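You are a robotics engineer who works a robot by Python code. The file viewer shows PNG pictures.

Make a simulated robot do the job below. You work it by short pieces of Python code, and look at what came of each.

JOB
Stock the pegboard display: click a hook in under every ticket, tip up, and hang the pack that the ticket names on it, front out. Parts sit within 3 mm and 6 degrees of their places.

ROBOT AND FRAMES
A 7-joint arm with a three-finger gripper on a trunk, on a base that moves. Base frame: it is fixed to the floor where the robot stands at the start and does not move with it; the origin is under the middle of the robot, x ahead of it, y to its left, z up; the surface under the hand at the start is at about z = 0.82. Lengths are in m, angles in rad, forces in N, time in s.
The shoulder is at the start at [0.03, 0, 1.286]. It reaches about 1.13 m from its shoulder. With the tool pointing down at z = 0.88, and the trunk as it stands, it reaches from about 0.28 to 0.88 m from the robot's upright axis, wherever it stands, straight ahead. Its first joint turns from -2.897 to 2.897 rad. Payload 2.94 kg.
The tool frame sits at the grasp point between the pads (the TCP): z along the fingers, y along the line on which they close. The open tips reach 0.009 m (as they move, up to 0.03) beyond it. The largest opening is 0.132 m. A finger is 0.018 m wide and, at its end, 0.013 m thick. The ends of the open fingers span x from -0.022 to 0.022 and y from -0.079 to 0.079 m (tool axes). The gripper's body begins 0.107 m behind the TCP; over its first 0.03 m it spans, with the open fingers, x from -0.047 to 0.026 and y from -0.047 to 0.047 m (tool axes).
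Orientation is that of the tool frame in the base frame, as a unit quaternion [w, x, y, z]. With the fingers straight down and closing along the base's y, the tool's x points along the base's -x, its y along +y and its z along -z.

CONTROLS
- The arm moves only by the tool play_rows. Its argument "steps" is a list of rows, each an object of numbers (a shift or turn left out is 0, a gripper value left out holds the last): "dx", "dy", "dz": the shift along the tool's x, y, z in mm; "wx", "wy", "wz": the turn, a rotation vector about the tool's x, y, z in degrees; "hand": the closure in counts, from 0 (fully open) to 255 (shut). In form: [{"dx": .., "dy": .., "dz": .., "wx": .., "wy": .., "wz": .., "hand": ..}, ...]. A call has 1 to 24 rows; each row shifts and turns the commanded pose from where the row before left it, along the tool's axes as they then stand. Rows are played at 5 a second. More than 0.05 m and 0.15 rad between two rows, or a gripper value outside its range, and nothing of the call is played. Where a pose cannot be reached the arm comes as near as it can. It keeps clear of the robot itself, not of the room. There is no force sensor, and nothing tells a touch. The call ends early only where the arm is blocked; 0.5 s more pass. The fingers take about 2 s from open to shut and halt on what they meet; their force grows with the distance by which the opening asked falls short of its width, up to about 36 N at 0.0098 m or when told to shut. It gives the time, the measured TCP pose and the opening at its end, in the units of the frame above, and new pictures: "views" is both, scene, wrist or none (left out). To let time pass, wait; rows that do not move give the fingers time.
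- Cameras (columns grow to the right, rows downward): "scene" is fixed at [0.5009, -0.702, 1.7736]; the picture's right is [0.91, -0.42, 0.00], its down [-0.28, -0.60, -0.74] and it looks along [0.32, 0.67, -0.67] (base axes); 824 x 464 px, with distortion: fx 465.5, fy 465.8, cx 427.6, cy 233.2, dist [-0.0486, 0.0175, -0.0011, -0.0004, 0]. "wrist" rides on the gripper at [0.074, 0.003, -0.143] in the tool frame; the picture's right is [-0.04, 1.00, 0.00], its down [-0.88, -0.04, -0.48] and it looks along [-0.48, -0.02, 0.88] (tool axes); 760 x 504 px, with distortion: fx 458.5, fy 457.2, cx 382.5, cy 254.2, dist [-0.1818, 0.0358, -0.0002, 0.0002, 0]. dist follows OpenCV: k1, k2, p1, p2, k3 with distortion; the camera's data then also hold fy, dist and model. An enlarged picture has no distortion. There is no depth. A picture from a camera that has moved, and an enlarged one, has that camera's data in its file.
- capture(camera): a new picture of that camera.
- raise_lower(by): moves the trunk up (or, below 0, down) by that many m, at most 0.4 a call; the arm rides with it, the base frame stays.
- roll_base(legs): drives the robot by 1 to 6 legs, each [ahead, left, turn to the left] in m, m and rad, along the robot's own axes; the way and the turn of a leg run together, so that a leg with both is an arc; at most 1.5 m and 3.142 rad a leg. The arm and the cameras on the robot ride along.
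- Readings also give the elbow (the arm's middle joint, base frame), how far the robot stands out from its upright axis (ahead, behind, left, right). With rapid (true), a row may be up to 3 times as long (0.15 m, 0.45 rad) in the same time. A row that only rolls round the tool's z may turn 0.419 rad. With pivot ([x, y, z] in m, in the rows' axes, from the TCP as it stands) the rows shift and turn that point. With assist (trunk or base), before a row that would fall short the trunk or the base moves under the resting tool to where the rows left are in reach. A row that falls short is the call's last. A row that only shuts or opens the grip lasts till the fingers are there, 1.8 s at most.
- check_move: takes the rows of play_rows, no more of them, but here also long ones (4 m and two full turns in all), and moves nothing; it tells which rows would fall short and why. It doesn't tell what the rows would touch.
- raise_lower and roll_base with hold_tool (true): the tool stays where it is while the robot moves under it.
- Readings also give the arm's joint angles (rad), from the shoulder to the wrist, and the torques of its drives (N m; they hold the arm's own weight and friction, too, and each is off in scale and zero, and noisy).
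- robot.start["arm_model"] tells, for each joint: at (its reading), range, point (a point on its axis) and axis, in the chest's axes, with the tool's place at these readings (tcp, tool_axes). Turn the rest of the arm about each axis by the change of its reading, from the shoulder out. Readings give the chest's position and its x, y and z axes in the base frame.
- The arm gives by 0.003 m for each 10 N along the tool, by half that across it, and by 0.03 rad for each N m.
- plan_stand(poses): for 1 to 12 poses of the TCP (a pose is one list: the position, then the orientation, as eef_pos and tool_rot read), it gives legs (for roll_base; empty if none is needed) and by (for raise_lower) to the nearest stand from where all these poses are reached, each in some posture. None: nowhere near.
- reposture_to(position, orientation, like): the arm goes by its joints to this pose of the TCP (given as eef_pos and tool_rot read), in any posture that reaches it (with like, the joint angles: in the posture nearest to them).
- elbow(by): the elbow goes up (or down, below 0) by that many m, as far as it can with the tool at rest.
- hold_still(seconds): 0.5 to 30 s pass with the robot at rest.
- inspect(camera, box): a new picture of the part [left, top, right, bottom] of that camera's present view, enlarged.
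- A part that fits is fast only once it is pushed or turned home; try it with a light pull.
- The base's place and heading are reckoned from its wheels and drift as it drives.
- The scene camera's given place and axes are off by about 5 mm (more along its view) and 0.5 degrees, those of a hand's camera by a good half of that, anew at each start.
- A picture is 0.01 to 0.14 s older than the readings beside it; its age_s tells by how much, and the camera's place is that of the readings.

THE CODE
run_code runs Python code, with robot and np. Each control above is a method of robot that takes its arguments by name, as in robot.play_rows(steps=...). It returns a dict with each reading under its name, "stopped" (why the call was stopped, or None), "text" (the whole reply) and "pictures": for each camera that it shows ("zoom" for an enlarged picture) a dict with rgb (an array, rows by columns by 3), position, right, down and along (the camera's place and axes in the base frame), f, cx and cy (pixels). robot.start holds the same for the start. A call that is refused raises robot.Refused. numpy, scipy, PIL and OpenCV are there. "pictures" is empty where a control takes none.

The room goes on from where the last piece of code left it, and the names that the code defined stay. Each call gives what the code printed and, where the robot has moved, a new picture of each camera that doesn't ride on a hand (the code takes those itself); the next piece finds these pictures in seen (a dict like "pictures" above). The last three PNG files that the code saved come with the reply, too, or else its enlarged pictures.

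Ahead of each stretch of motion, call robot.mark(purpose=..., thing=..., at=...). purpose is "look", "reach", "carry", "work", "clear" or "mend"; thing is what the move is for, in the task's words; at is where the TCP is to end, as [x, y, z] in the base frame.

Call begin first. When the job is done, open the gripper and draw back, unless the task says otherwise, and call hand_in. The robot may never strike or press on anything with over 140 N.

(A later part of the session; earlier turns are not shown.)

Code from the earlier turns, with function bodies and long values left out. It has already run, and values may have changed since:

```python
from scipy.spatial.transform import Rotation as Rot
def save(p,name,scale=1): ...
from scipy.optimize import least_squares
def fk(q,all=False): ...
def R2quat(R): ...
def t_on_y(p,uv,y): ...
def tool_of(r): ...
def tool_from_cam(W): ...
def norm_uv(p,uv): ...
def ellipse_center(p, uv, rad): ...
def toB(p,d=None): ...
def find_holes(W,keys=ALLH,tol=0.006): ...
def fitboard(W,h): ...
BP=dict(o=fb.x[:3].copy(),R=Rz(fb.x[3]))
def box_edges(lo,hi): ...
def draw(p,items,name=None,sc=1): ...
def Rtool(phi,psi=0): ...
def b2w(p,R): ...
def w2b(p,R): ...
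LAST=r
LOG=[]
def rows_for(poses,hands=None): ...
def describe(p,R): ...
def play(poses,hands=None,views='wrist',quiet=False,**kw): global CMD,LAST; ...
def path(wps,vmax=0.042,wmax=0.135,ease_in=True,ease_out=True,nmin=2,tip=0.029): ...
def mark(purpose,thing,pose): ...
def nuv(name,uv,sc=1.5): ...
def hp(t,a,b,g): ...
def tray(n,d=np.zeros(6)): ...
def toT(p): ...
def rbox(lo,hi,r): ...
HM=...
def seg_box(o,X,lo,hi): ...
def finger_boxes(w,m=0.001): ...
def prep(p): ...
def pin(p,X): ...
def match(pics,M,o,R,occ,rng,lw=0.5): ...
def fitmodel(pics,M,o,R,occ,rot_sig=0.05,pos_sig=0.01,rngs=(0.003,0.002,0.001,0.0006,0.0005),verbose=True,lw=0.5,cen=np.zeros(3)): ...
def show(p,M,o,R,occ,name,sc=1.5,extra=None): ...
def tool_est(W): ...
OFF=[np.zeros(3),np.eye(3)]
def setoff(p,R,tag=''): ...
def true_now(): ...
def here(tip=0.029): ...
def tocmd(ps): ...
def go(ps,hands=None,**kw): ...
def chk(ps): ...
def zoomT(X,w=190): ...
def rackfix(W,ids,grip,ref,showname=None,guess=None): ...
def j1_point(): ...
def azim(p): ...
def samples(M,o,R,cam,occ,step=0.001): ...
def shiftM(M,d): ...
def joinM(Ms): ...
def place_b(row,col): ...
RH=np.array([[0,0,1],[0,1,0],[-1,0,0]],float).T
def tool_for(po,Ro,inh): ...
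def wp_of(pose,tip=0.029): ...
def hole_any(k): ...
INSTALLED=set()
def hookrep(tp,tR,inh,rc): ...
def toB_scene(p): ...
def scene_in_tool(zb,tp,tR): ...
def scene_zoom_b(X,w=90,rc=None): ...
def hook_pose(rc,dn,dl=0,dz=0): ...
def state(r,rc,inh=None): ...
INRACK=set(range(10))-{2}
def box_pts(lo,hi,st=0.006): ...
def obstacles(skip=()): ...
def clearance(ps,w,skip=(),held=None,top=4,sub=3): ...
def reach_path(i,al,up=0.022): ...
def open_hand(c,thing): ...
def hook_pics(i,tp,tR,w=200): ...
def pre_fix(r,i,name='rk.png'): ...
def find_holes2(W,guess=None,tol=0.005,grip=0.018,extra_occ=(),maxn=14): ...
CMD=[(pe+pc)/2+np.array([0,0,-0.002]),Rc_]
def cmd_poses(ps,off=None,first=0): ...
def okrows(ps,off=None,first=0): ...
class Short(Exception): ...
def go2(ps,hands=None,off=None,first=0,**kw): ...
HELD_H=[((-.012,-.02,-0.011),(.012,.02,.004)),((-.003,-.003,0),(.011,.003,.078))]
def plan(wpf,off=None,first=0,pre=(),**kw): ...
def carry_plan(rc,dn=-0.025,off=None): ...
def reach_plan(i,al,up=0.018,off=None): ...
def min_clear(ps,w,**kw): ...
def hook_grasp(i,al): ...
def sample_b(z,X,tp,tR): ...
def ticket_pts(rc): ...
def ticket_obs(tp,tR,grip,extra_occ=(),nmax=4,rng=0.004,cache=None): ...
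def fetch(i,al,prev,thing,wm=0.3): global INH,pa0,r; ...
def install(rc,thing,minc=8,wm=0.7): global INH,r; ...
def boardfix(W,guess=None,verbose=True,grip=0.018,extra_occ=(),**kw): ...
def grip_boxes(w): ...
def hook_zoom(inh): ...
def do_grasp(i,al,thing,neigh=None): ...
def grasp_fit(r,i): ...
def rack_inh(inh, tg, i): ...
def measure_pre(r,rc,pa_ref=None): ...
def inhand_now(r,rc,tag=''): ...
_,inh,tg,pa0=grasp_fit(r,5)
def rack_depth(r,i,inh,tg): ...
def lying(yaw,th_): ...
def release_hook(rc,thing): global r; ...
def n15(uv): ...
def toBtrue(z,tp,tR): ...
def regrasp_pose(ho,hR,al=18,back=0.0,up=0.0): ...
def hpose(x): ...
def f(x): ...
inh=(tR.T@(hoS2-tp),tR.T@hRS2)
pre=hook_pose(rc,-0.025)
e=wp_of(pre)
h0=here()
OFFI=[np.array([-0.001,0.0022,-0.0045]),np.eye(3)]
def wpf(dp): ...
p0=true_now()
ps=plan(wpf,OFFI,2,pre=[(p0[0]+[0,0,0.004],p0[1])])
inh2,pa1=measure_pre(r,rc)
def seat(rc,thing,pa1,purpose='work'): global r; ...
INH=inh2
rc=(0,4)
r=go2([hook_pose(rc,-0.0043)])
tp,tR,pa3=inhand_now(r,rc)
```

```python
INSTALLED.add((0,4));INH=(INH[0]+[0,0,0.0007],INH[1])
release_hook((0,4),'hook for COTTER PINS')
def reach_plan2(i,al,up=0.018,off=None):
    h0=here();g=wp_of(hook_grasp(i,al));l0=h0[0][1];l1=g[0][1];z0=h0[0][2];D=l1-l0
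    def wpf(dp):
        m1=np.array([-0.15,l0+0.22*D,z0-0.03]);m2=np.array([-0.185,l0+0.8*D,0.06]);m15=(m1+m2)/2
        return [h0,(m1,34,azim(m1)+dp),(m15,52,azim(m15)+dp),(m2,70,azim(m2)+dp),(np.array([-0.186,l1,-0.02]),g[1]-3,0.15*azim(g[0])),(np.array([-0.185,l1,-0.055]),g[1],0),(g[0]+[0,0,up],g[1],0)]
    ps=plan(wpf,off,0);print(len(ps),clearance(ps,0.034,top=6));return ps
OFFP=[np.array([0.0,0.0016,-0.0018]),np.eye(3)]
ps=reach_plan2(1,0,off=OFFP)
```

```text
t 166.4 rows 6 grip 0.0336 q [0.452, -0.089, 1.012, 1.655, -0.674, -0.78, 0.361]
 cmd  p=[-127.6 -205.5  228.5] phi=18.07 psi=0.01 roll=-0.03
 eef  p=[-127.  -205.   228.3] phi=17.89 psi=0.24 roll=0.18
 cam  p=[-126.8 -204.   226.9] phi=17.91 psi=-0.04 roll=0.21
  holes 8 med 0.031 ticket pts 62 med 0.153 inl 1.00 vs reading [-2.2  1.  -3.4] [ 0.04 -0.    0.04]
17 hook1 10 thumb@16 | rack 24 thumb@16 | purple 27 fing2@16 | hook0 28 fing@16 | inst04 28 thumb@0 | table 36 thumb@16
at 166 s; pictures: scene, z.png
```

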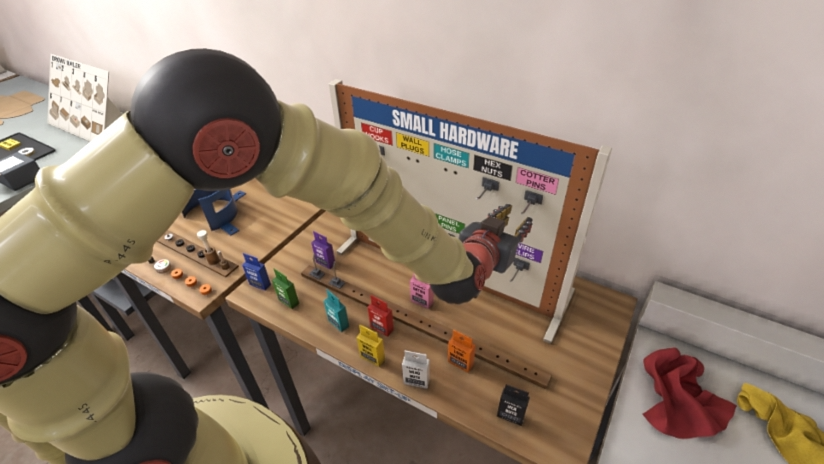

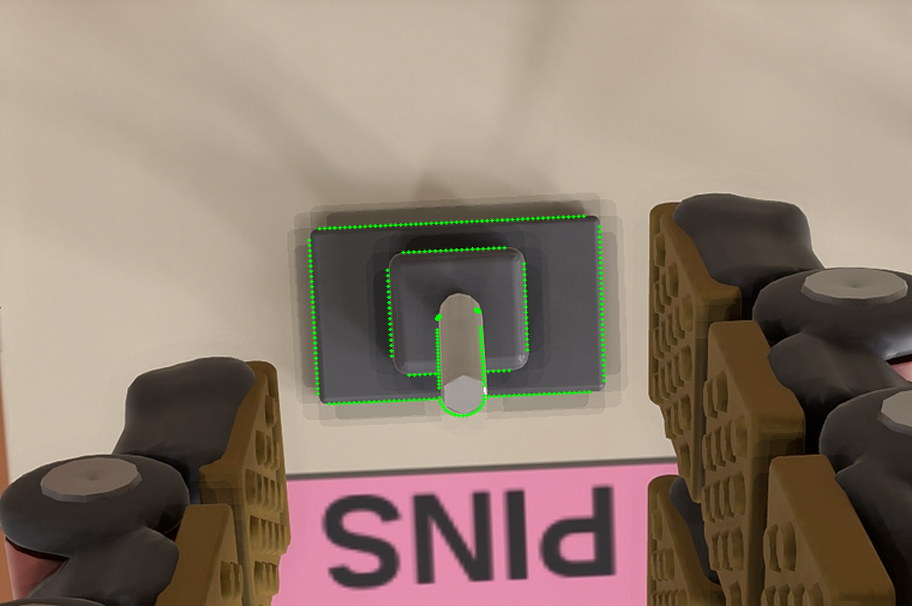

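```python
def fetch2(i,thing,ps,wm=0.5):
    global INH,r,pa0
    mark('reach',thing,hook_grasp(i,0))
    r=go2(ps,off=OFFP)
    exp=true_now()[0];p,R=pre_fix(r,i)
    assert np.abs(p-exp).max()<0.0045,'fit far from expectation'
    setoff(p,R,'pre%d'%i);OFF[0]=wm*OFF[0]+(1-wm)*OFFP[0];OFF[1]=Rot.from_rotvec(Rot.from_matrix(OFF[1]).as_rotvec()*0.5).as_matrix()
    r,inh,tg,pa0=do_grasp(i,0,thing);INRACK.discard(i);INH=rack_depth(r,i,inh,tg);print(INH[0])
fetch2(1,'hook for HOSE CLAMPS',ps)
```

```text
t 170.3 rows 17 grip 0.0336 q [-0.422, 0.614, 0.771, 1.112, -0.002, 0.641, 0.396]
 cmd  p=[-185.   243.4  -79. ] phi=90.00 psi=0.00 roll=0.00
 eef  p=[-183.8  245.8  -78.7] phi=90.07 psi=0.05 roll=-0.22
 cam  p=[-181.9  246.4  -79.3] phi=89.93 psi=-0.01 roll=-0.16
  fit n=403 med|e|=0.052mm inl=0.99 d=[-2.56 -1.63  0.84] mm rot=[ 0.   -0.14 -0.07] deg
  vs reading [-0.4  0.2 -2.4] vs expected [ 2.7  1.6 -0.8]
 true p=[-182.3  246.6  -81.6] phi=90.07 psi=0.06 roll=-0.17  off [ 2.69  3.23 -2.65] [-0.17  0.07  0.06]
t 173.1 rows 5 grip 0.0179 q [-0.421, 0.616, 0.827, 1.066, -0.003, 0.625, 0.396]
 cmd  p=[-186.3  242.6  -96.6] phi=89.97 psi=-0.03 roll=0.08
 eef  p=[-184.6  243.1  -97.6] phi=89.82 psi=0.05 roll=-0.18
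 cam  p=[-184.9  244.   -97. ] phi=89.83 psi=0.07 roll=-0.23
  fit n=212 med|e|=0.044mm inl=0.96 d=[ 0.78  0.22 -0.64] mm rot=[-0.07  0.05  0.03] deg
  true p=[-185.8  244.7  -98.2] phi=89.78 psi=0.05 roll=-0.16 vs expected [-0.81 -0.26  0.64]
  fit n=153 med|e|=0.003mm inl=1.00 d=[-0.17 -0.6   0.29] mm rot=[ 0.01 -0.08  0.05] deg
  hook vs rack [-0.17 -0.6   0.29] [ 0.01 -0.08  0.05] in tool [-0.49 -0.23 38.55]
  rack holes 2 shift [ 0.54  0.41 -1.12] res [ 0.2  0.2 -0.2 -0.2]
[-0.0002 -0.0002  0.0377]
at 173 s; pictures: scene, rk.png, a1.png
```

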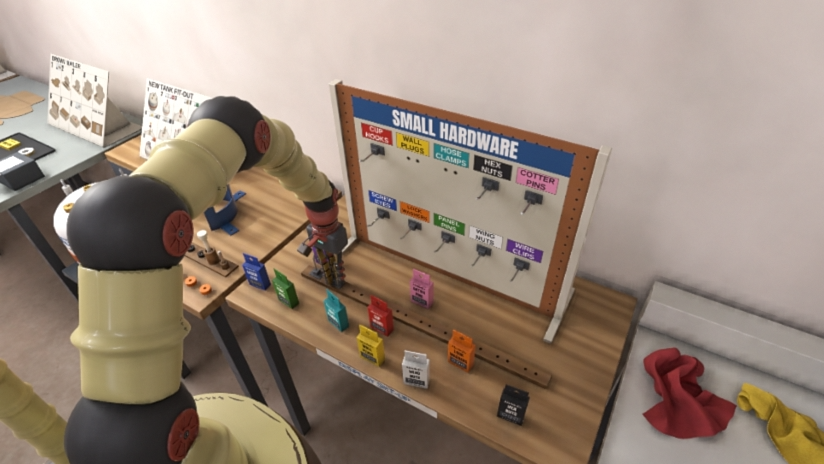

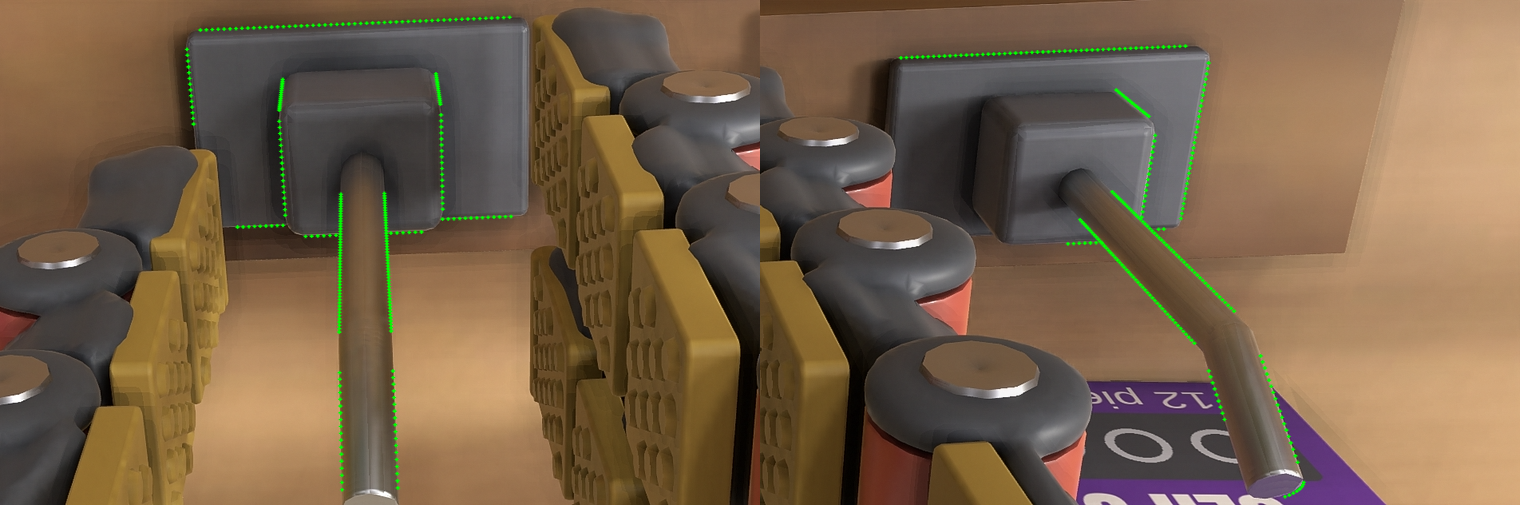

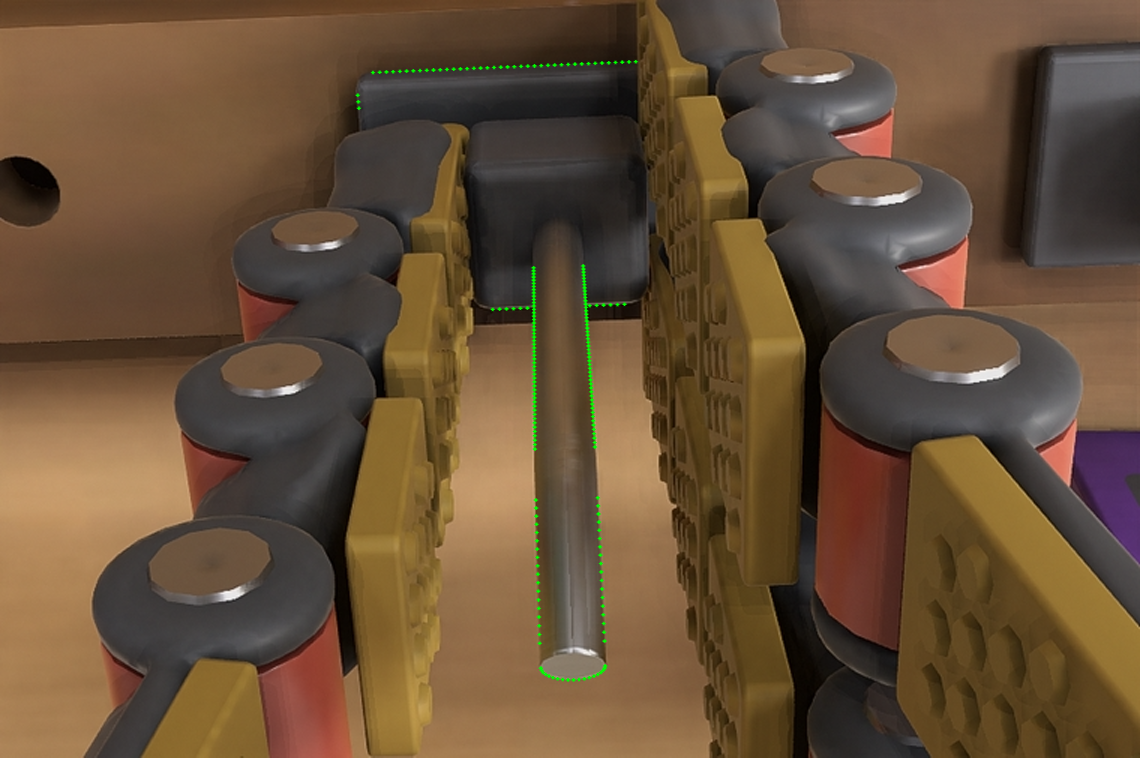

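```python
OFFI=[np.array([-0.0015,0.0024,-0.004]),np.eye(3)]
install((0,2),'hook for HOSE CLAMPS',minc=10)
```

```text
18 board 14 held@16 | table 19 held@0 | hook0 30 held@0 | purple 34 fing2@0 | inst03 62 held@16 | inst10 63 side@0
!!! time: 176.8
eef_pos: [0.7918, 0.0492, 1.1322]
tool_rot: [0.396, -0.307, 0.854, 0.142]
grip_width: 0.0179
joint angles: [-0.091, -0.628, 1.681, 1.203, 0.442, 0.017, -0.449]
joint torques: [-0.98, -13.66, -19.82, -13.61, -0.07, -1.13, 0.12]
elbow: [0.3637, -0.3061, 1.5392]
out of reach, approached as far as the arm can: row 12 (row 12: joint 3 at its end (1 is at the shoulder); short by 0.011 m and 0.07 rad)
joints allow a turn about the tool's z of: [5.76, -5.76]
trunk travel left (down, up): [-0.347, 0.193]
robot x, y, heading: [0.2717, -0.3746, 0.59]
stands out: [0.701, 0.277, 0.275, 0.27]
chest position: [0.2758, -0.3691, 1.2811]
chest axes: [[0.83, 0.5577, -0.0031], [-0.5577, 0.83, -0.0012], [0.0019, 0.0027, 1.0]]
t 176.8 rows 18 grip 0.0179 q [-0.091, -0.628, 1.681, 1.203, 0.442, 0.017, -0.449]
 cmd  p=[-61.2  -2.1 207. ] phi=-0.14 psi=-0.17 roll=0.01
 eef  p=[-138.5   40.8  166.4] phi=40.26 psi=4.20 roll=-0.03
 cam  p=[-138.2   41.8  166.7] phi=40.13 psi=4.27 roll=-0.08
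Traceback (most recent call last):
  File "code73", line 2, in <module>
    install((0,2),'hook for HOSE CLAMPS',minc=10)
    ~~~~~~~^^^^^^^^^^^^^^^^^^^^^^^^^^^^^^^^^^^^^^
  File "code41", line 21, in install
    r=go2(ps,off=OFFI,first=3)
  File "code30", line 44, in go2
    if r['stopped'] or 'short by' in r['text']: raise Short('fell short')
                                                ^^^^^^^^^^^^^^^^^^^^^^^^^
Short: fell short
at 177 s; pictures: scene
```

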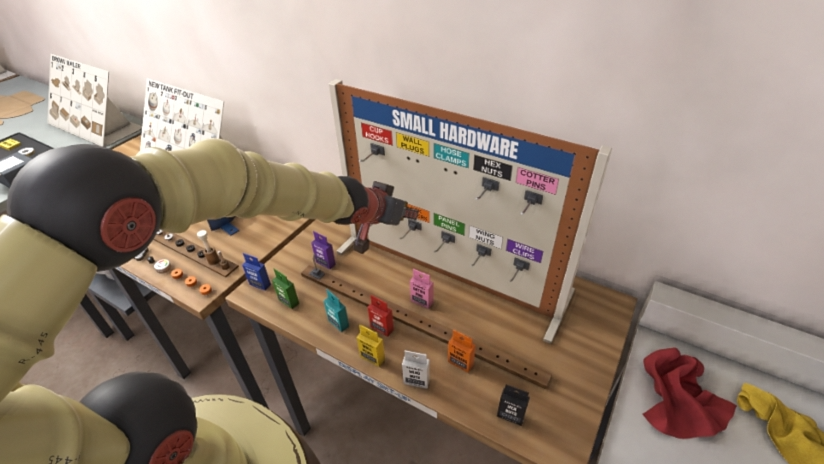

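```python
def reanchor(r=None):
    global CMD
    r=LAST if r is None else r
    pe,Re=tool_of(r);W=r['pictures'].get('wrist') or robot.capture(camera='wrist')['pictures']['wrist'];pc,Rc_=tool_from_cam(W)
    CMD=[(pe+pc)/2-BP['R']@np.array([0.0006,0.0007,0.0006]),Rot.from_matrix([Re,Rc_,Rc_]).mean().as_matrix()]
reanchor();rc=(0,2);OFF[0]=OFFI[0].copy();OFF[1]=np.eye(3)
pre=hook_pose(rc,-0.025);e=wp_of(pre);h0=here();print(h0)
def wpf(dp):
    m=np.array([-0.092,0.022,0.178]);return [h0,(m,22,azim(m)+dp),(e[0]+[-0.02,0,-0.003],e[1]+5,0.3),e]
try:
    ps=plan(wpf,None,0);ps[-1]=pre;print(len(ps),clearance(ps,0.018,held=(INH,HELD_H),top=5))
except Short as e_: print(e_)
```

```text
(array([-0.1184,  0.0446,  0.1433]), np.float64(40.17118841143613), np.float64(4.246094084171042))
8 board 14 held@7 | inst03 62 held@7 | inst12 124 held@0 | inst11 129 held@0 | inst00 140 fing2@0
at 177 s; pictures: scene
```

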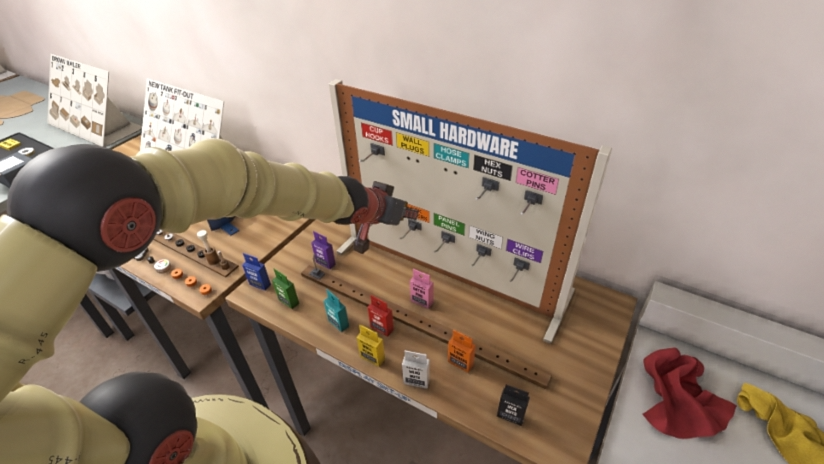

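```python
pre=hook_pose(rc,-0.03);e=wp_of(pre);ps=plan(wpf,None,0);ps[-1]=pre
mark('carry','hook for HOSE CLAMPS',hook_pose(rc,0))
r=go2(ps)
inh2,pa1=measure_pre(r,rc);print(inh2[0]-INH[0])
```

```text
t 178.9 rows 8 grip 0.0179 q [-0.028, -0.253, 1.639, 1.159, 0.0, -0.976, -0.003]
 cmd  p=[-66.2  -2.1 207. ] phi=-0.14 psi=-0.17 roll=0.01
 eef  p=[-67.4  -0.9 210.3] phi=0.18 psi=0.23 roll=-0.28
 cam  p=[-66.7   0.4 208.7] phi=0.13 psi=0.16 roll=-0.21
  holes 2 med 0.032 ticket pts 91 med 0.202 inl 0.99 vs reading [-1.4  1.  -4.5] [-0.01  0.01  0.02]
  fit n=152 med|e|=0.002mm inl=1.00 d=[-0.01  0.03 -0.06] mm rot=[ 0.06 -0.24  0.04] deg
 true p=[-68.1   1.3 204.2] phi=0.13 psi=0.18 roll=-0.22  off [-1.89  3.4  -2.73] [-0.23  0.27  0.34]
  hook vs place [-30.32   1.27   1.13] rot(n,l,z) [-0.27  0.04  0.4 ]
  scene shift px [0.3  0.03] 4
[-0.      0.      0.0001]
at 179 s; pictures: scene, m.png
```

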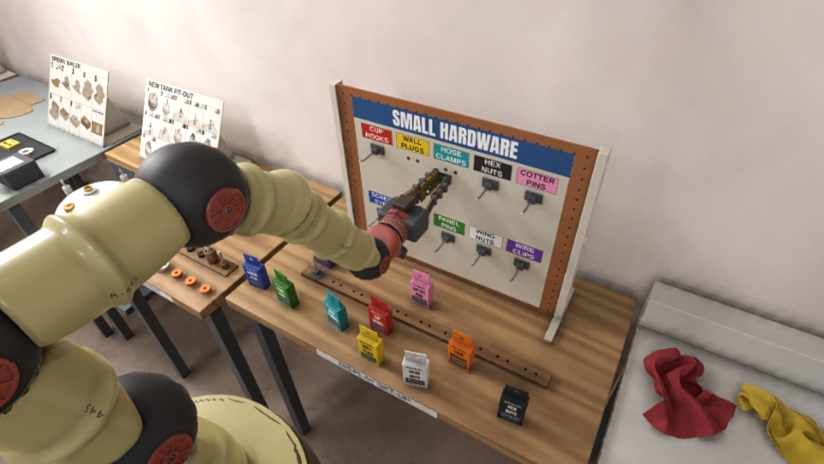

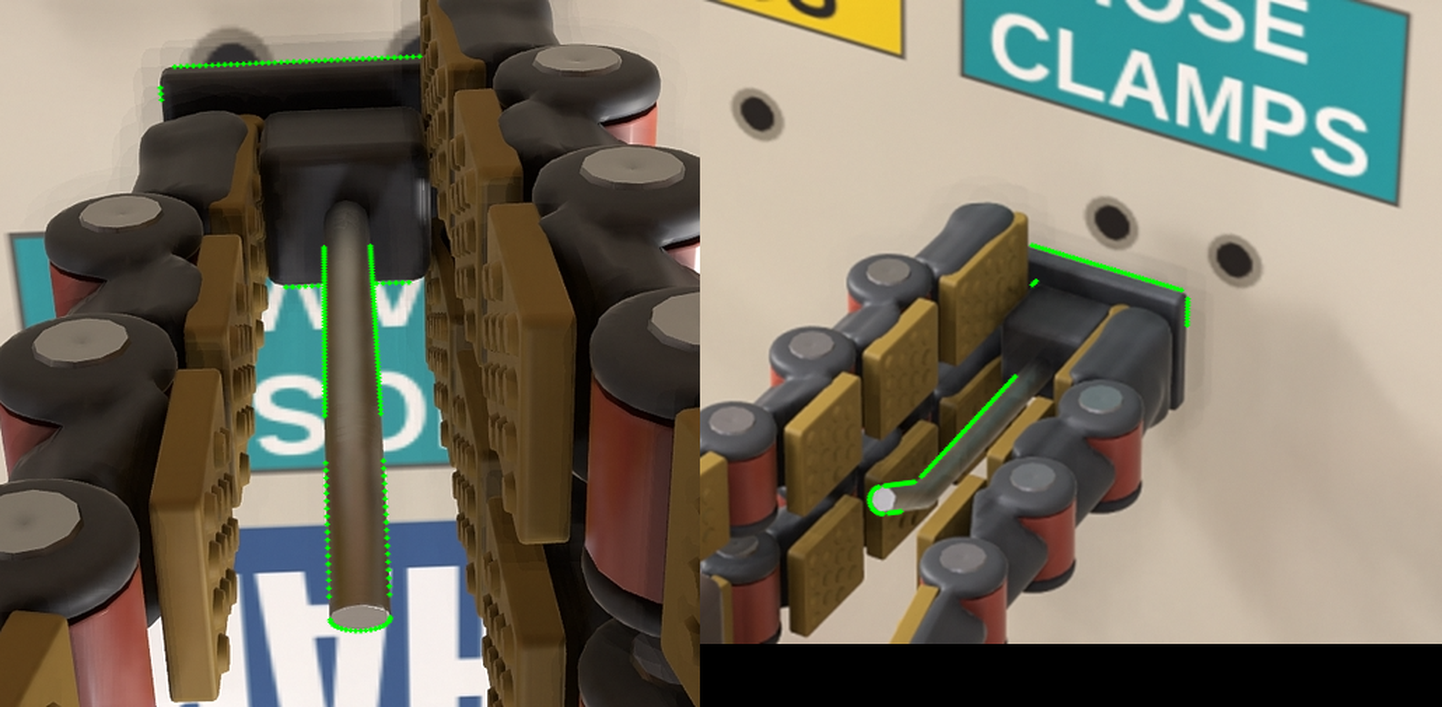

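```python
INH=inh2;OFF[1]=Rot.from_rotvec(Rot.from_matrix(OFF[1]).as_rotvec()*0.7).as_matrix()
seat((0,2),'hook for HOSE CLAMPS',pa1)
```

```text
t 182.1 rows 13 grip 0.0179 q [-0.03, -0.079, 1.513, 1.134, 0.01, -1.005, -0.007]
 cmd  p=[-38.9  -3.1 205.8] phi=-0.09 psi=-0.47 roll=0.21
 eef  p=[-36.3  -1.6 206.9] phi=-0.21 psi=-0.36 roll=-0.15
 cam  p=[-35.4  -1.3 207.9] phi=-0.22 psi=-0.29 roll=0.02
  holes 2 med 0.036 ticket pts 80 med 0.212 inl 0.99 vs reading [-2.2  1.7 -4.9] [-0.01  0.01  0.02]
  hook vs place [0.19 0.07 0.07] rot(n,l,z) [-0.03 -0.31 -0.04]
  torques [-0.35, -17.83, -17.32, -9.78, 0.01, -1.22, 0.23]
  lag behind the pull mm [ 3.19  0.1  -0.13]
  scene shift px [0.5  0.23] 2
HOLDS (0, 2)
at 182 s; pictures: scene, cmp.png
```

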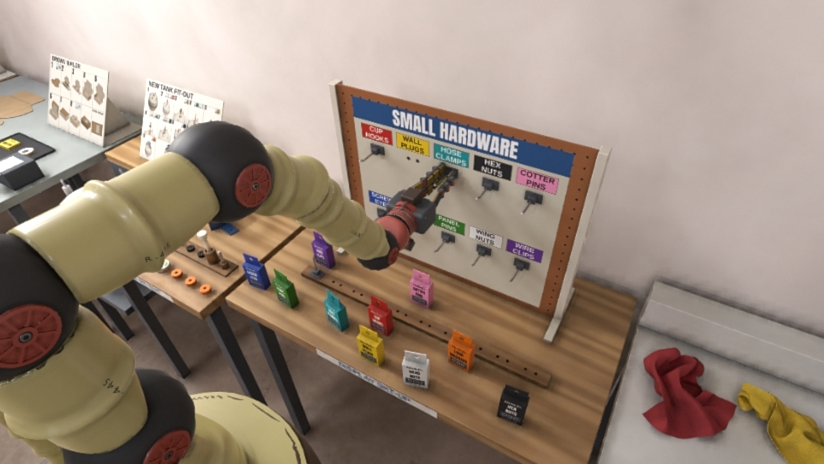

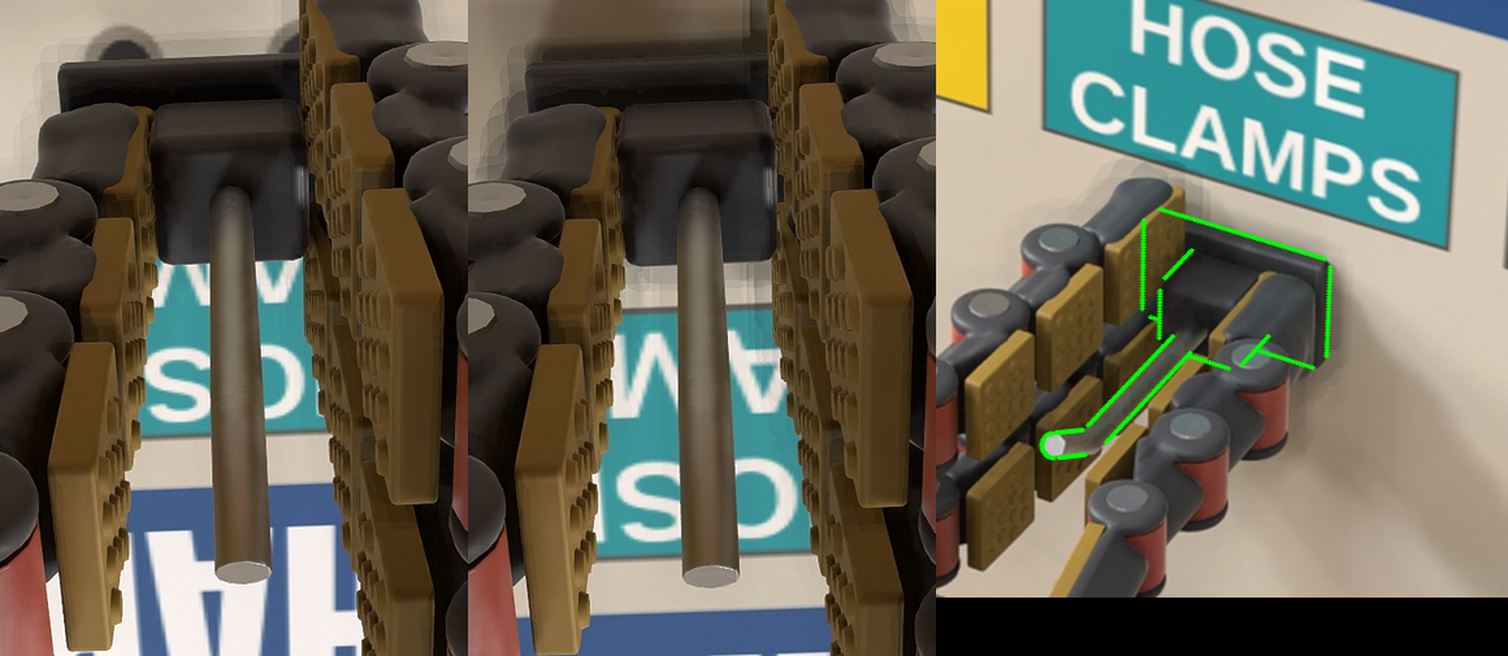

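```python
OFFI=[OFF[0].copy(),np.eye(3)]
release_hook((0,2),'hook for HOSE CLAMPS')
OFFP=[np.array([0.0005,0.003,-0.0008]),np.eye(3)]
ps=reach_plan2(0,0,off=OFFP)
assert min_clear(ps,0.034)>=9
fetch2(0,'hook for WALL PLUGS',ps,wm=0.65)
```

```text
t 185.2 rows 6 grip 0.034 q [-0.026, -0.255, 1.511, 1.454, 0.007, -1.145, -0.003]
 cmd  p=[-125.9   -3.1  205.8] phi=-0.09 psi=-0.47 roll=0.21
 eef  p=[-125.7   -3.5  208.7] phi=-0.08 psi=-0.28 roll=-0.02
 cam  p=[-124.6   -1.7  208.7] phi=-0.15 psi=-0.32 roll=-0.08
  holes 4 med 0.028 ticket pts 89 med 0.191 inl 1.00 vs reading [-1.8  0.5 -5.5] [0.05 0.01 0.02]
18 hook0 10 thumb@17 | purple 18 fing2@16 | rack 24 thumb@17 | inst02 27 thumb@0 | table 36 thumb@17 | green 66 fing2@16
t 189.4 rows 18 grip 0.034 q [-0.518, 0.653, 0.803, 0.977, -0.005, 0.703, 0.494]
 cmd  p=[-185.5  312.   -80. ] phi=90.00 psi=0.00 roll=0.00
 eef  p=[-186.1  313.   -78.9] phi=90.00 psi=0.30 roll=-0.36
 cam  p=[-186.8  313.   -77.7] phi=89.90 psi=0.15 roll=-0.26
  fit n=204 med|e|=0.054mm inl=1.00 d=[ 1.58  0.76 -0.94] mm rot=[ 0.03 -0.05  0.02] deg
  vs reading [ 0.3  1.2 -2.1] vs expected [-1.5 -0.7  0.9]
 true p=[-186.5  314.3  -79.9] phi=89.96 psi=0.13 roll=-0.29  off [-1.03  2.27  0.14] [-0.29 -0.04  0.14]
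t 192.3 rows 5 grip 0.0182 q [-0.515, 0.693, 0.799, 0.956, 0.007, 0.689, 0.48]
 cmd  p=[-184.5  312.5  -98.6] phi=90.02 psi=-0.07 roll=0.14
 eef  p=[-184.2  313.2  -97. ] phi=90.22 psi=0.30 roll=0.07
 cam  p=[-184.8  313.6  -96.3] phi=90.24 psi=0.18 roll=0.02
  true p=[-185.   315.   -98.8] phi=90.24 psi=0.18 roll=0.02 vs expected [0. 0. 0.]
  fit n=153 med|e|=0.055mm inl=1.00 d=[ 1.31 -0.2   0.39] mm rot=[ 0.05 -0.39  0.1 ] deg
  hook vs rack [ 1.31 -0.2   0.39] [ 0.05 -0.39  0.1 ] in tool [-1.46 -0.22 37.8 ]
  rack holes 2 shift [-0.67 -0.13 -0.06] res [-0.   0.1  0.  -0.1]
[-0.0016 -0.0002  0.0381]
at 192 s; pictures: scene, z.png, rk.png, a1.png
```

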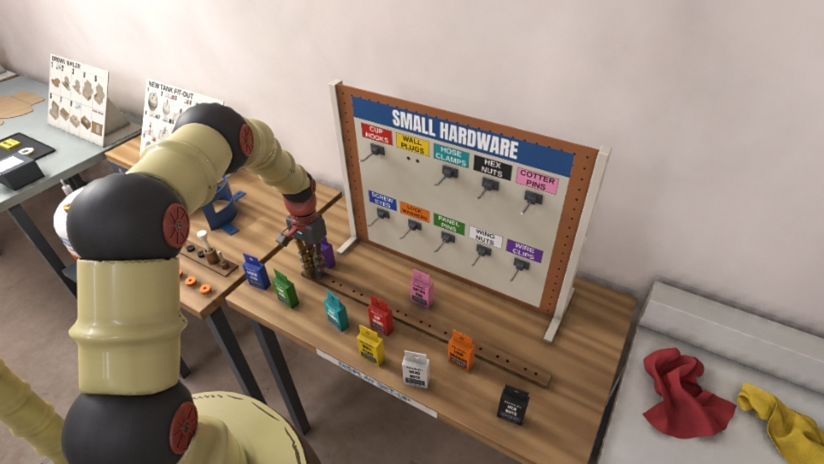

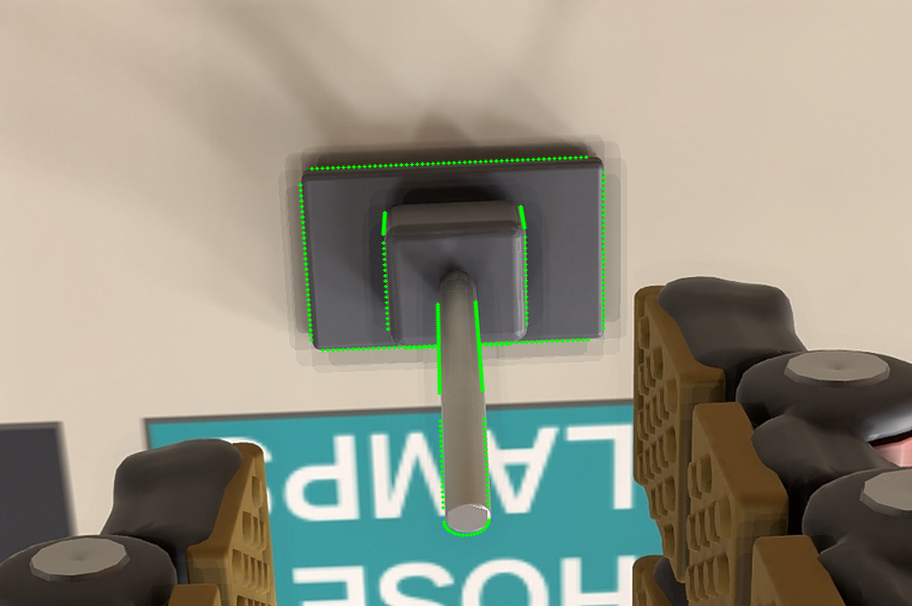

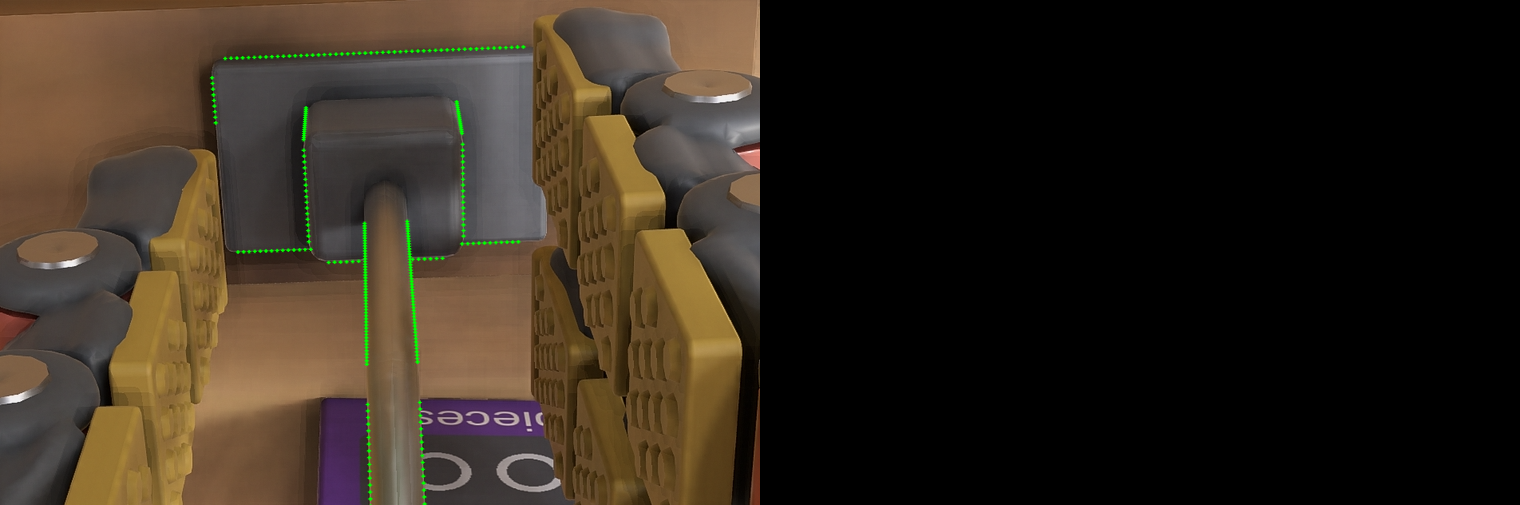

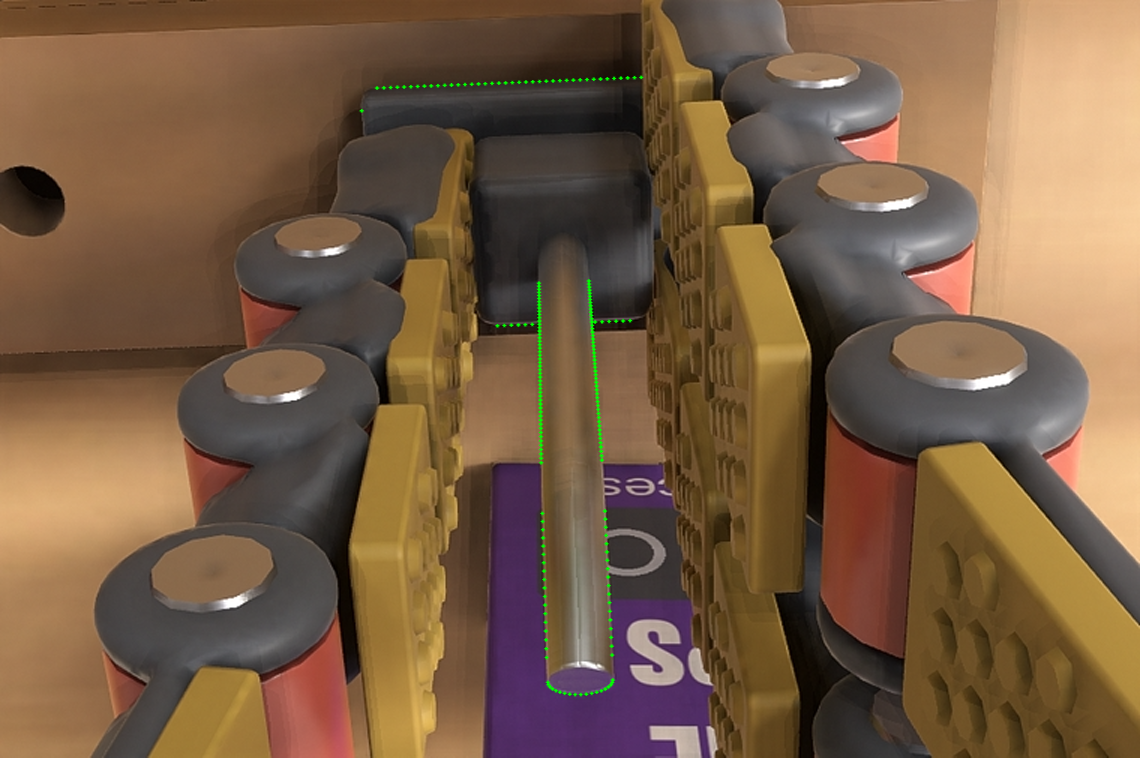

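```python
install((0,1),'hook for WALL PLUGS',minc=13)
```

```text
18 board 14 held@16 | purple 18 fing2@0 | table 19 held@0 | inst00 59 fing2@11 | inst02 62 held@16 | green 66 fing2@1
!!! time: 195.8
eef_pos: [0.7399, 0.1296, 1.1335]
tool_rot: [0.385, -0.373, 0.827, 0.17]
grip_width: 0.0182
joint angles: [-0.23, -0.557, 1.667, 1.141, 0.59, 0.023, -0.606]
joint torques: [-0.51, -14.77, -20.59, -13.62, -0.16, -1.01, 0.1]
elbow: [0.3667, -0.2835, 1.5374]
out of reach, approached as far as the arm can: row 12 (row 12: joint 3 at its end (1 is at the shoulder); short by 0.012 m and 0.087 rad)
joints allow a turn about the tool's z of: [5.76, -5.76]
trunk travel left (down, up): [-0.35, 0.19]
robot x, y, heading: [0.2717, -0.3746, 0.59]
stands out: [0.701, 0.277, 0.276, 0.27]
chest position: [0.2746, -0.3684, 1.2843]
chest axes: [[0.83, 0.5577, -0.0033], [-0.5577, 0.83, -0.0016], [0.0019, 0.0032, 1.0]]
t 195.8 rows 18 grip 0.0182 q [-0.23, -0.557, 1.667, 1.141, 0.59, 0.023, -0.606]
 cmd  p=[-61.3  98.4 204.8] phi=0.63 psi=-0.03 roll=-0.08
 eef  p=[-134.3  136.4  167.7] phi=40.23 psi=13.06 roll=-0.35
 cam  p=[-134.2  135.2  168.4] phi=40.28 psi=12.94 roll=-0.31
Traceback (most recent call last):
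  File "code78", line 1, in <module>
    install((0,1),'hook for WALL PLUGS',minc=13)
    ~~~~~~~^^^^^^^^^^^^^^^^^^^^^^^^^^^^^^^^^^^^^
  File "code41", line 21, in install
    r=go2(ps,off=OFFI,first=3)
  File "code30", line 44, in go2
    if r['stopped'] or 'short by' in r['text']: raise Short('fell short')
                                                ^^^^^^^^^^^^^^^^^^^^^^^^^
Short: fell short
at 196 s; pictures: scene
```

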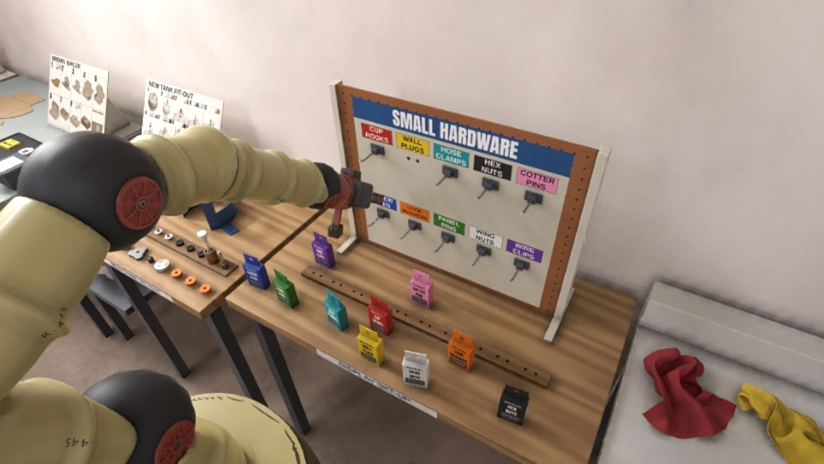

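```python
reanchor();rc=(0,1);OFF[0]=np.array([-0.0017,0.003,-0.0033]);OFF[1]=np.eye(3)
pre=hook_pose(rc,-0.03);e=wp_of(pre);h0=here();print(h0)
def wpf(dp):
    m=np.array([-0.094,0.118,0.178]);return [h0,(m,22,azim(m)+dp),(e[0]+[-0.02,0,-0.003],e[1]+5,1.5),e]
ps=plan(wpf,None,0);ps[-1]=pre;print(len(ps),clearance(ps,0.018,held=(INH,HELD_H),top=5))
mark('carry','hook for WALL PLUGS',hook_pose(rc,0))
r=go2(ps)
inh2,pa1=measure_pre(r,rc);print(inh2[0]-INH[0])
```

```text
(array([-0.115 ,  0.143 ,  0.1454]), np.float64(40.259791481863246), np.float64(12.982670835497395))
  try 0 would fall short: row 3, 4, 5, 6, 7 (row 3: joint 3, 5 at its end (1 is at the shoulder); short by 0.011 m and 0.122 rad; another posture of the arm r
  try 1 would fall short: row 3, 4, 5, 6, 7 (row 3: joint 3, 5 at its end (1 is at the shoulder); short by 0.011 m and 0.122 rad; another posture of the arm r
  try 2 would fall short: row 3, 4, 5, 6, 7 (row 3: joint 3, 5 at its end (1 is at the shoulder); short by 0.011 m and 0.122 rad; another posture of the arm r
  try 3 would fall short: row 3, 4, 5, 6, 7 (row 3: joint 3, 5 at its end (1 is at the shoulder); short by 0.01 m and 0.105 rad; another posture of the arm re
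  try 4 would fall short: row 3, 4, 5, 6, 7 (row 3: joint 3, 5 at its end (1 is at the shoulder); short by 0.012 m and 0.122 rad; another posture of the arm r
  try 5 would fall short: row 3, 4, 5, 6, 7, 8 (row 3: joint 3, 5 at its end (1 is at the shoulder); short by 0.004 m and 0.07 rad; another posture of the arm
  try 6 would fall short: row 3, 4, 5, 6, 7 (row 3: joint 3, 5 at its end (1 is at the shoulder); short by 0.01 m and 0.105 rad; another posture of the arm re
  try 7 would fall short: row 3, 4, 5, 6, 7 (row 3: joint 3, 5 at its end (1 is at the shoulder); short by 0.012 m and 0.122 rad; another posture of the arm r
  try 8 would fall short: row 3, 4, 5, 6, 7 (row 3: joint 3, 5 at its end (1 is at the shoulder); short by 0.01 m and 0.105 rad; another posture of the arm re
  try 9 would fall short: row 3, 4, 5, 6, 7 (row 3: joint 3, 5 at its end (1 is at the shoulder); short by 0.012 m and 0.122 rad; another posture of the arm r
Traceback (most recent call last):
  File "code79", line 5, in <module>
    ps=plan(wpf,None,0);ps[-1]=pre;print(len(ps),clearance(ps,0.018,held=(INH,HELD_H),top=5))
  File "code33", line 12, in plan
    raise Short('no plan')
Short: no plan
at 196 s; pictures: scene
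```

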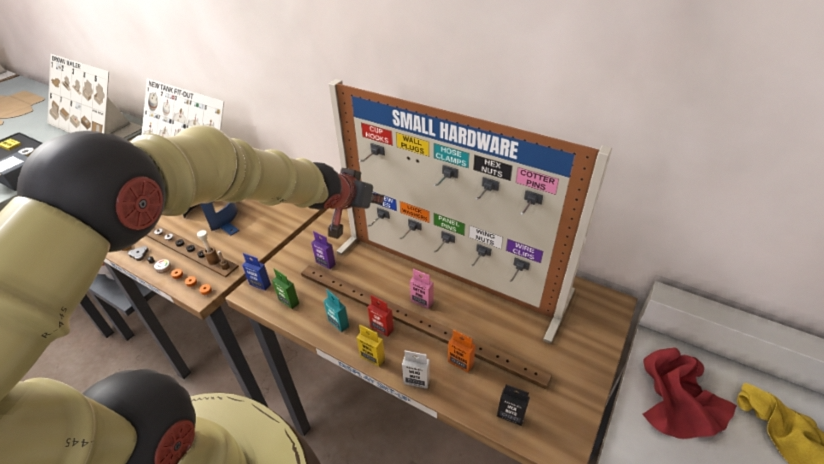

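```python
for dp in(-2,-4,-6,-8):
    m=np.array([-0.094,0.118,0.178]);ps=path([h0,(m,22,azim(m)+dp),(e[0]+[-0.02,0,-0.003],e[1]+5,0.6),e]);ps[-1]=pre
    print(dp,len(ps),okrows(ps),clearance(ps,0.018,held=(INH,HELD_H),top=3))
```

```text
-2 8 (False, 'would fall short: row 3, 4, 5, 6, 7 (row 3: joint 3, 5 at its end (1 is at the shoulder); short by 0.004 m and 0.07 rad; another posture of the arm reaches the last pose; with assist the robot looks for a place from which the rows are in reach)') board 19 held@7 | inst00 59 fing2@2 | inst02 63 held@7
-4 8 (False, 'would fall short: row 2, 3, 4, 5, 6, 7 (row 2: joint 3, 5 at its end (1 is at the shoulder); short by 0.003 m and 0.052 rad; another posture of the arm reaches the last pose; with assist the robot looks for a place from which the rows are in reach)') board 19 held@7 | inst00 58 fing2@2 | inst02 63 held@7
-6 8 (False, 'would fall short: row 1, 2, 3, 4, 5 (row 1: joint 3 at its end (1 is at the shoulder); short by 0.003 m and 0.035 rad; another posture of the arm reaches the last pose; with assist the robot looks for a place from which the rows are in reach)') board 19 held@7 | inst00 58 fing2@2 | inst02 63 held@7
-8 8 (True, 'every row is in reach') board 19 held@7 | inst00 57 fing2@2 | inst02 63 held@7
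at 196 s; pictures: scene
```

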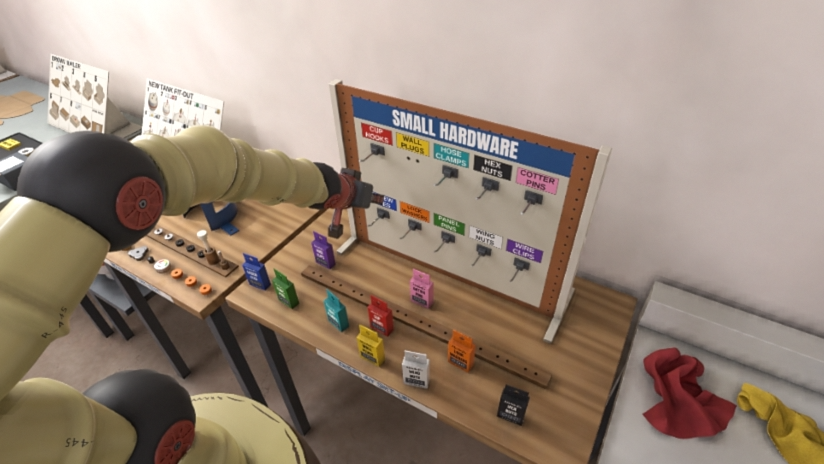

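```python
def chest(): return np.array(LAST['chest position']),np.array(LAST['chest axes']).T
def fk_b(q):
    c,A=chest();p,R=fk(np.array(q));return w2b(c+A@p,A@R)
def ik_b(pose,like,w=0.02):
    like=np.array(like,float);q_=np.array(LAST['joint angles']);dp_=w2b(*CMD)[0]-fk_b(q_)[0]
    def f(q):
        p,R=fk_b(q);return np.r_[(p+dp_-pose[0])*10,Rot.from_matrix(R@pose[1].T).as_rotvec()*3,w*(q-like)]
    return least_squares(f,like).x,dp_
pre=hook_pose(rc,-0.04);cp=tocmd([pre])[0]
qT,dp_=ik_b(cp,[-0.25,-0.05,1.35,1.28,0.25,-1.05,-0.13]);print(qT,dp_)
qn=np.array(LAST['joint angles']);jp=[]
for t in np.linspace(0,1,9):
    p,R=fk_b(qn*(1-t)+qT*t);jp.append((p+dp_+OFF[0],R));print(describe(*jp[-1]))
print(clearance(jp,0.018,held=(INH,HELD_H),top=4))
```

```text
[-0.2543 -0.073   1.3921  1.3359  0.2602 -1.0871 -0.1221] [ 0.0028  0.0023 -0.0043]
p=[-136.6  138.1  164.2] phi=40.06 psi=12.89 roll=-0.23
p=[-121.1  123.4  162.5] phi=36.13 psi=9.12 roll=-2.02
p=[-107.7  111.3  163.4] phi=31.70 psi=5.85 roll=-3.28
p=[-96.5 102.2 166.6] phi=26.89 psi=3.15 roll=-3.99
p=[-87.5  96.1 171.7] phi=21.83 psi=1.07 roll=-4.14
p=[-81.1  93.2 178.1] phi=16.61 psi=-0.32 roll=-3.76
p=[-77.2  93.4 185.6] phi=11.31 psi=-0.99 roll=-2.92
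p=[-76.2  96.4 193.7] phi=5.97 psi=-0.90 roll=-1.67
p=[-78.1 101.8 202. ] phi=0.63 psi=-0.03 roll=-0.08
board 26 held@7 | inst02 57 held@6 | inst00 61 fing2@1 | inst11 118 held@1
at 196 s; pictures: none, as the robot has not moved
```

```python
def repost(pose,like):
    global CMD,LAST
    pw,Rw=b2w(*tocmd([pose])[0])
    rr=robot.reposture_to(position=[float(v) for v in pw],orientation=[float(v) for v in R2quat(Rw)],like=[float(v) for v in like])
    CMD=[pw,Rw];LAST=rr;rr['pictures']=robot.capture(camera='wrist')['pictures']
    LOG.append(dict(cmd=(pw,Rw),r={k:v for k,v in rr.items() if k!='pictures'},cam=None))
    print('t',rr['time'],rr['stopped'],'q',rr['joint angles'],'trunk',rr['trunk travel left (down, up)']);print(' cmd ',describe(*w2b(*CMD)));print(' eef ',describe(*w2b(*tool_of(rr))))
    return rr
mark('carry','hook for WALL PLUGS',hook_pose(rc,0))
r=repost(pre,qT)
inh2,pa1=measure_pre(r,rc);print(inh2[0]-INH[0])
```

```text
Traceback (most recent call last):
  File "code82", line 10, in <module>
    r=repost(pre,qT)
  File "code82", line 4, in repost
    rr=robot.reposture_to(position=[float(v) for v in pw],orientation=[float(v) for v in R2quat(Rw)],like=[float(v) for v in like])
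Refused: it found no way there; nothing moved
at 196 s; pictures: scene
```

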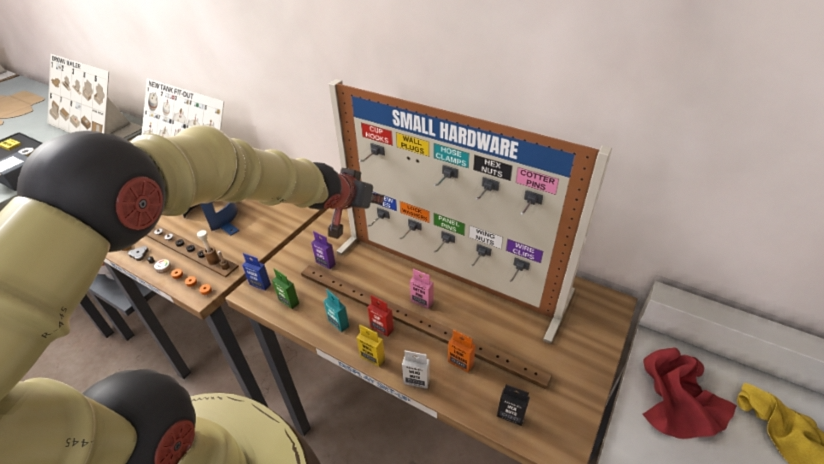

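```python
pre=hook_pose(rc,-0.03);cp=tocmd([pre])[0]
qT,dp_=ik_b(cp,[-0.25,-0.05,1.35,1.28,0.25,-1.05,-0.13])
def joint_rows(qT,n,pre):
    qn=np.array(LAST['joint angles']);p0,R0_=true_now();pf,Rf_=fk_b(qn);pe,Re=fk_b(qT);out=[]
    for t in n:
        p,R=fk_b(qn*(1-t)+qT*t)
        dR=Rot.from_rotvec(Rot.from_matrix(R0_@Rf_.T).as_rotvec()*(1-t)+Rot.from_matrix(pre[1]@Re.T).as_rotvec()*t).as_matrix()
        out.append((p+(p0-pf)*(1-t)+(pre[0]-pe)*t,dR@R))
    return out
for n in([.1,.25,.4,.55,.7,.85,.95,1],[.15,.33,.5,.67,.83,.95,1],[.06,.15,.28,.42,.56,.7,.84,.95,1]):
    ps=joint_rows(qT,n,pre);print(okrows(ps),clearance(ps,0.018,held=(INH,HELD_H),top=3))
```

```text
(True, 'every row is in reach') board 17 held@5 | inst02 55 held@4 | inst00 61 fing2@0
(True, 'every row is in reach') board 17 held@4 | inst02 56 held@4 | inst00 63 fing2@0
(True, 'every row is in reach') board 17 held@6 | inst02 55 held@5 | inst00 61 fing2@0
at 196 s; pictures: scene
```

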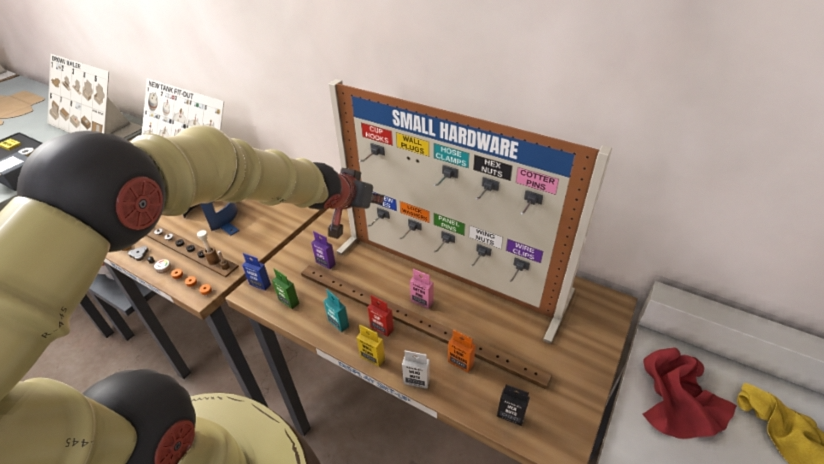

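```python
n=[.1,.25,.4,.55,.7,.85,.95,1];ps=joint_rows(qT,n,pre)
ps=[(p+np.array([-0.018*np.sin(np.pi*t**1.6),0,0]),R) for (p,R),t in zip(ps,n)]
print(okrows(ps),clearance(ps,0.018,held=(INH,HELD_H),top=3))
r=go2(ps)
inh2,pa1=measure_pre(r,rc);print(inh2[0]-INH[0])
```

```text
(True, 'every row is in reach') board 19 held@7 | inst02 61 held@5 | inst00 62 fing2@0
t 198.0 rows 8 grip 0.0182 q [-0.246, -0.211, 1.646, 1.108, 0.265, -0.981, -0.145]
 cmd  p=[-66.4  98.8 205.3] phi=0.63 psi=-0.03 roll=-0.08
 eef  p=[-68.6  96.6 205.7] phi=0.72 psi=0.15 roll=0.15
 cam  p=[-67.5  96.6 207.5] phi=0.63 psi=0.06 roll=0.12
  holes 4 med 0.023 ticket pts 70 med 0.141 inl 0.99 vs reading [-2.8  1.7 -5.7] [0.08 0.   0.05]
  fit n=153 med|e|=0.007mm inl=0.99 d=[-0.06 -0.03 -0.03] mm rot=[-0.01  0.    0.02] deg
 true p=[-70.3  98.3 201.8] phi=0.63 psi=0.11 roll=0.20  off [-3.86 -0.55 -3.54] [0.28 0.   0.14]
  hook vs place [-32.13  -3.5   -0.3 ] rot(n,l,z) [0.26 0.01 0.12]
  scene shift px [0.62 0.34] 2
[ 0.0001 -0.      0.    ]
at 198 s; pictures: scene, m.png
```

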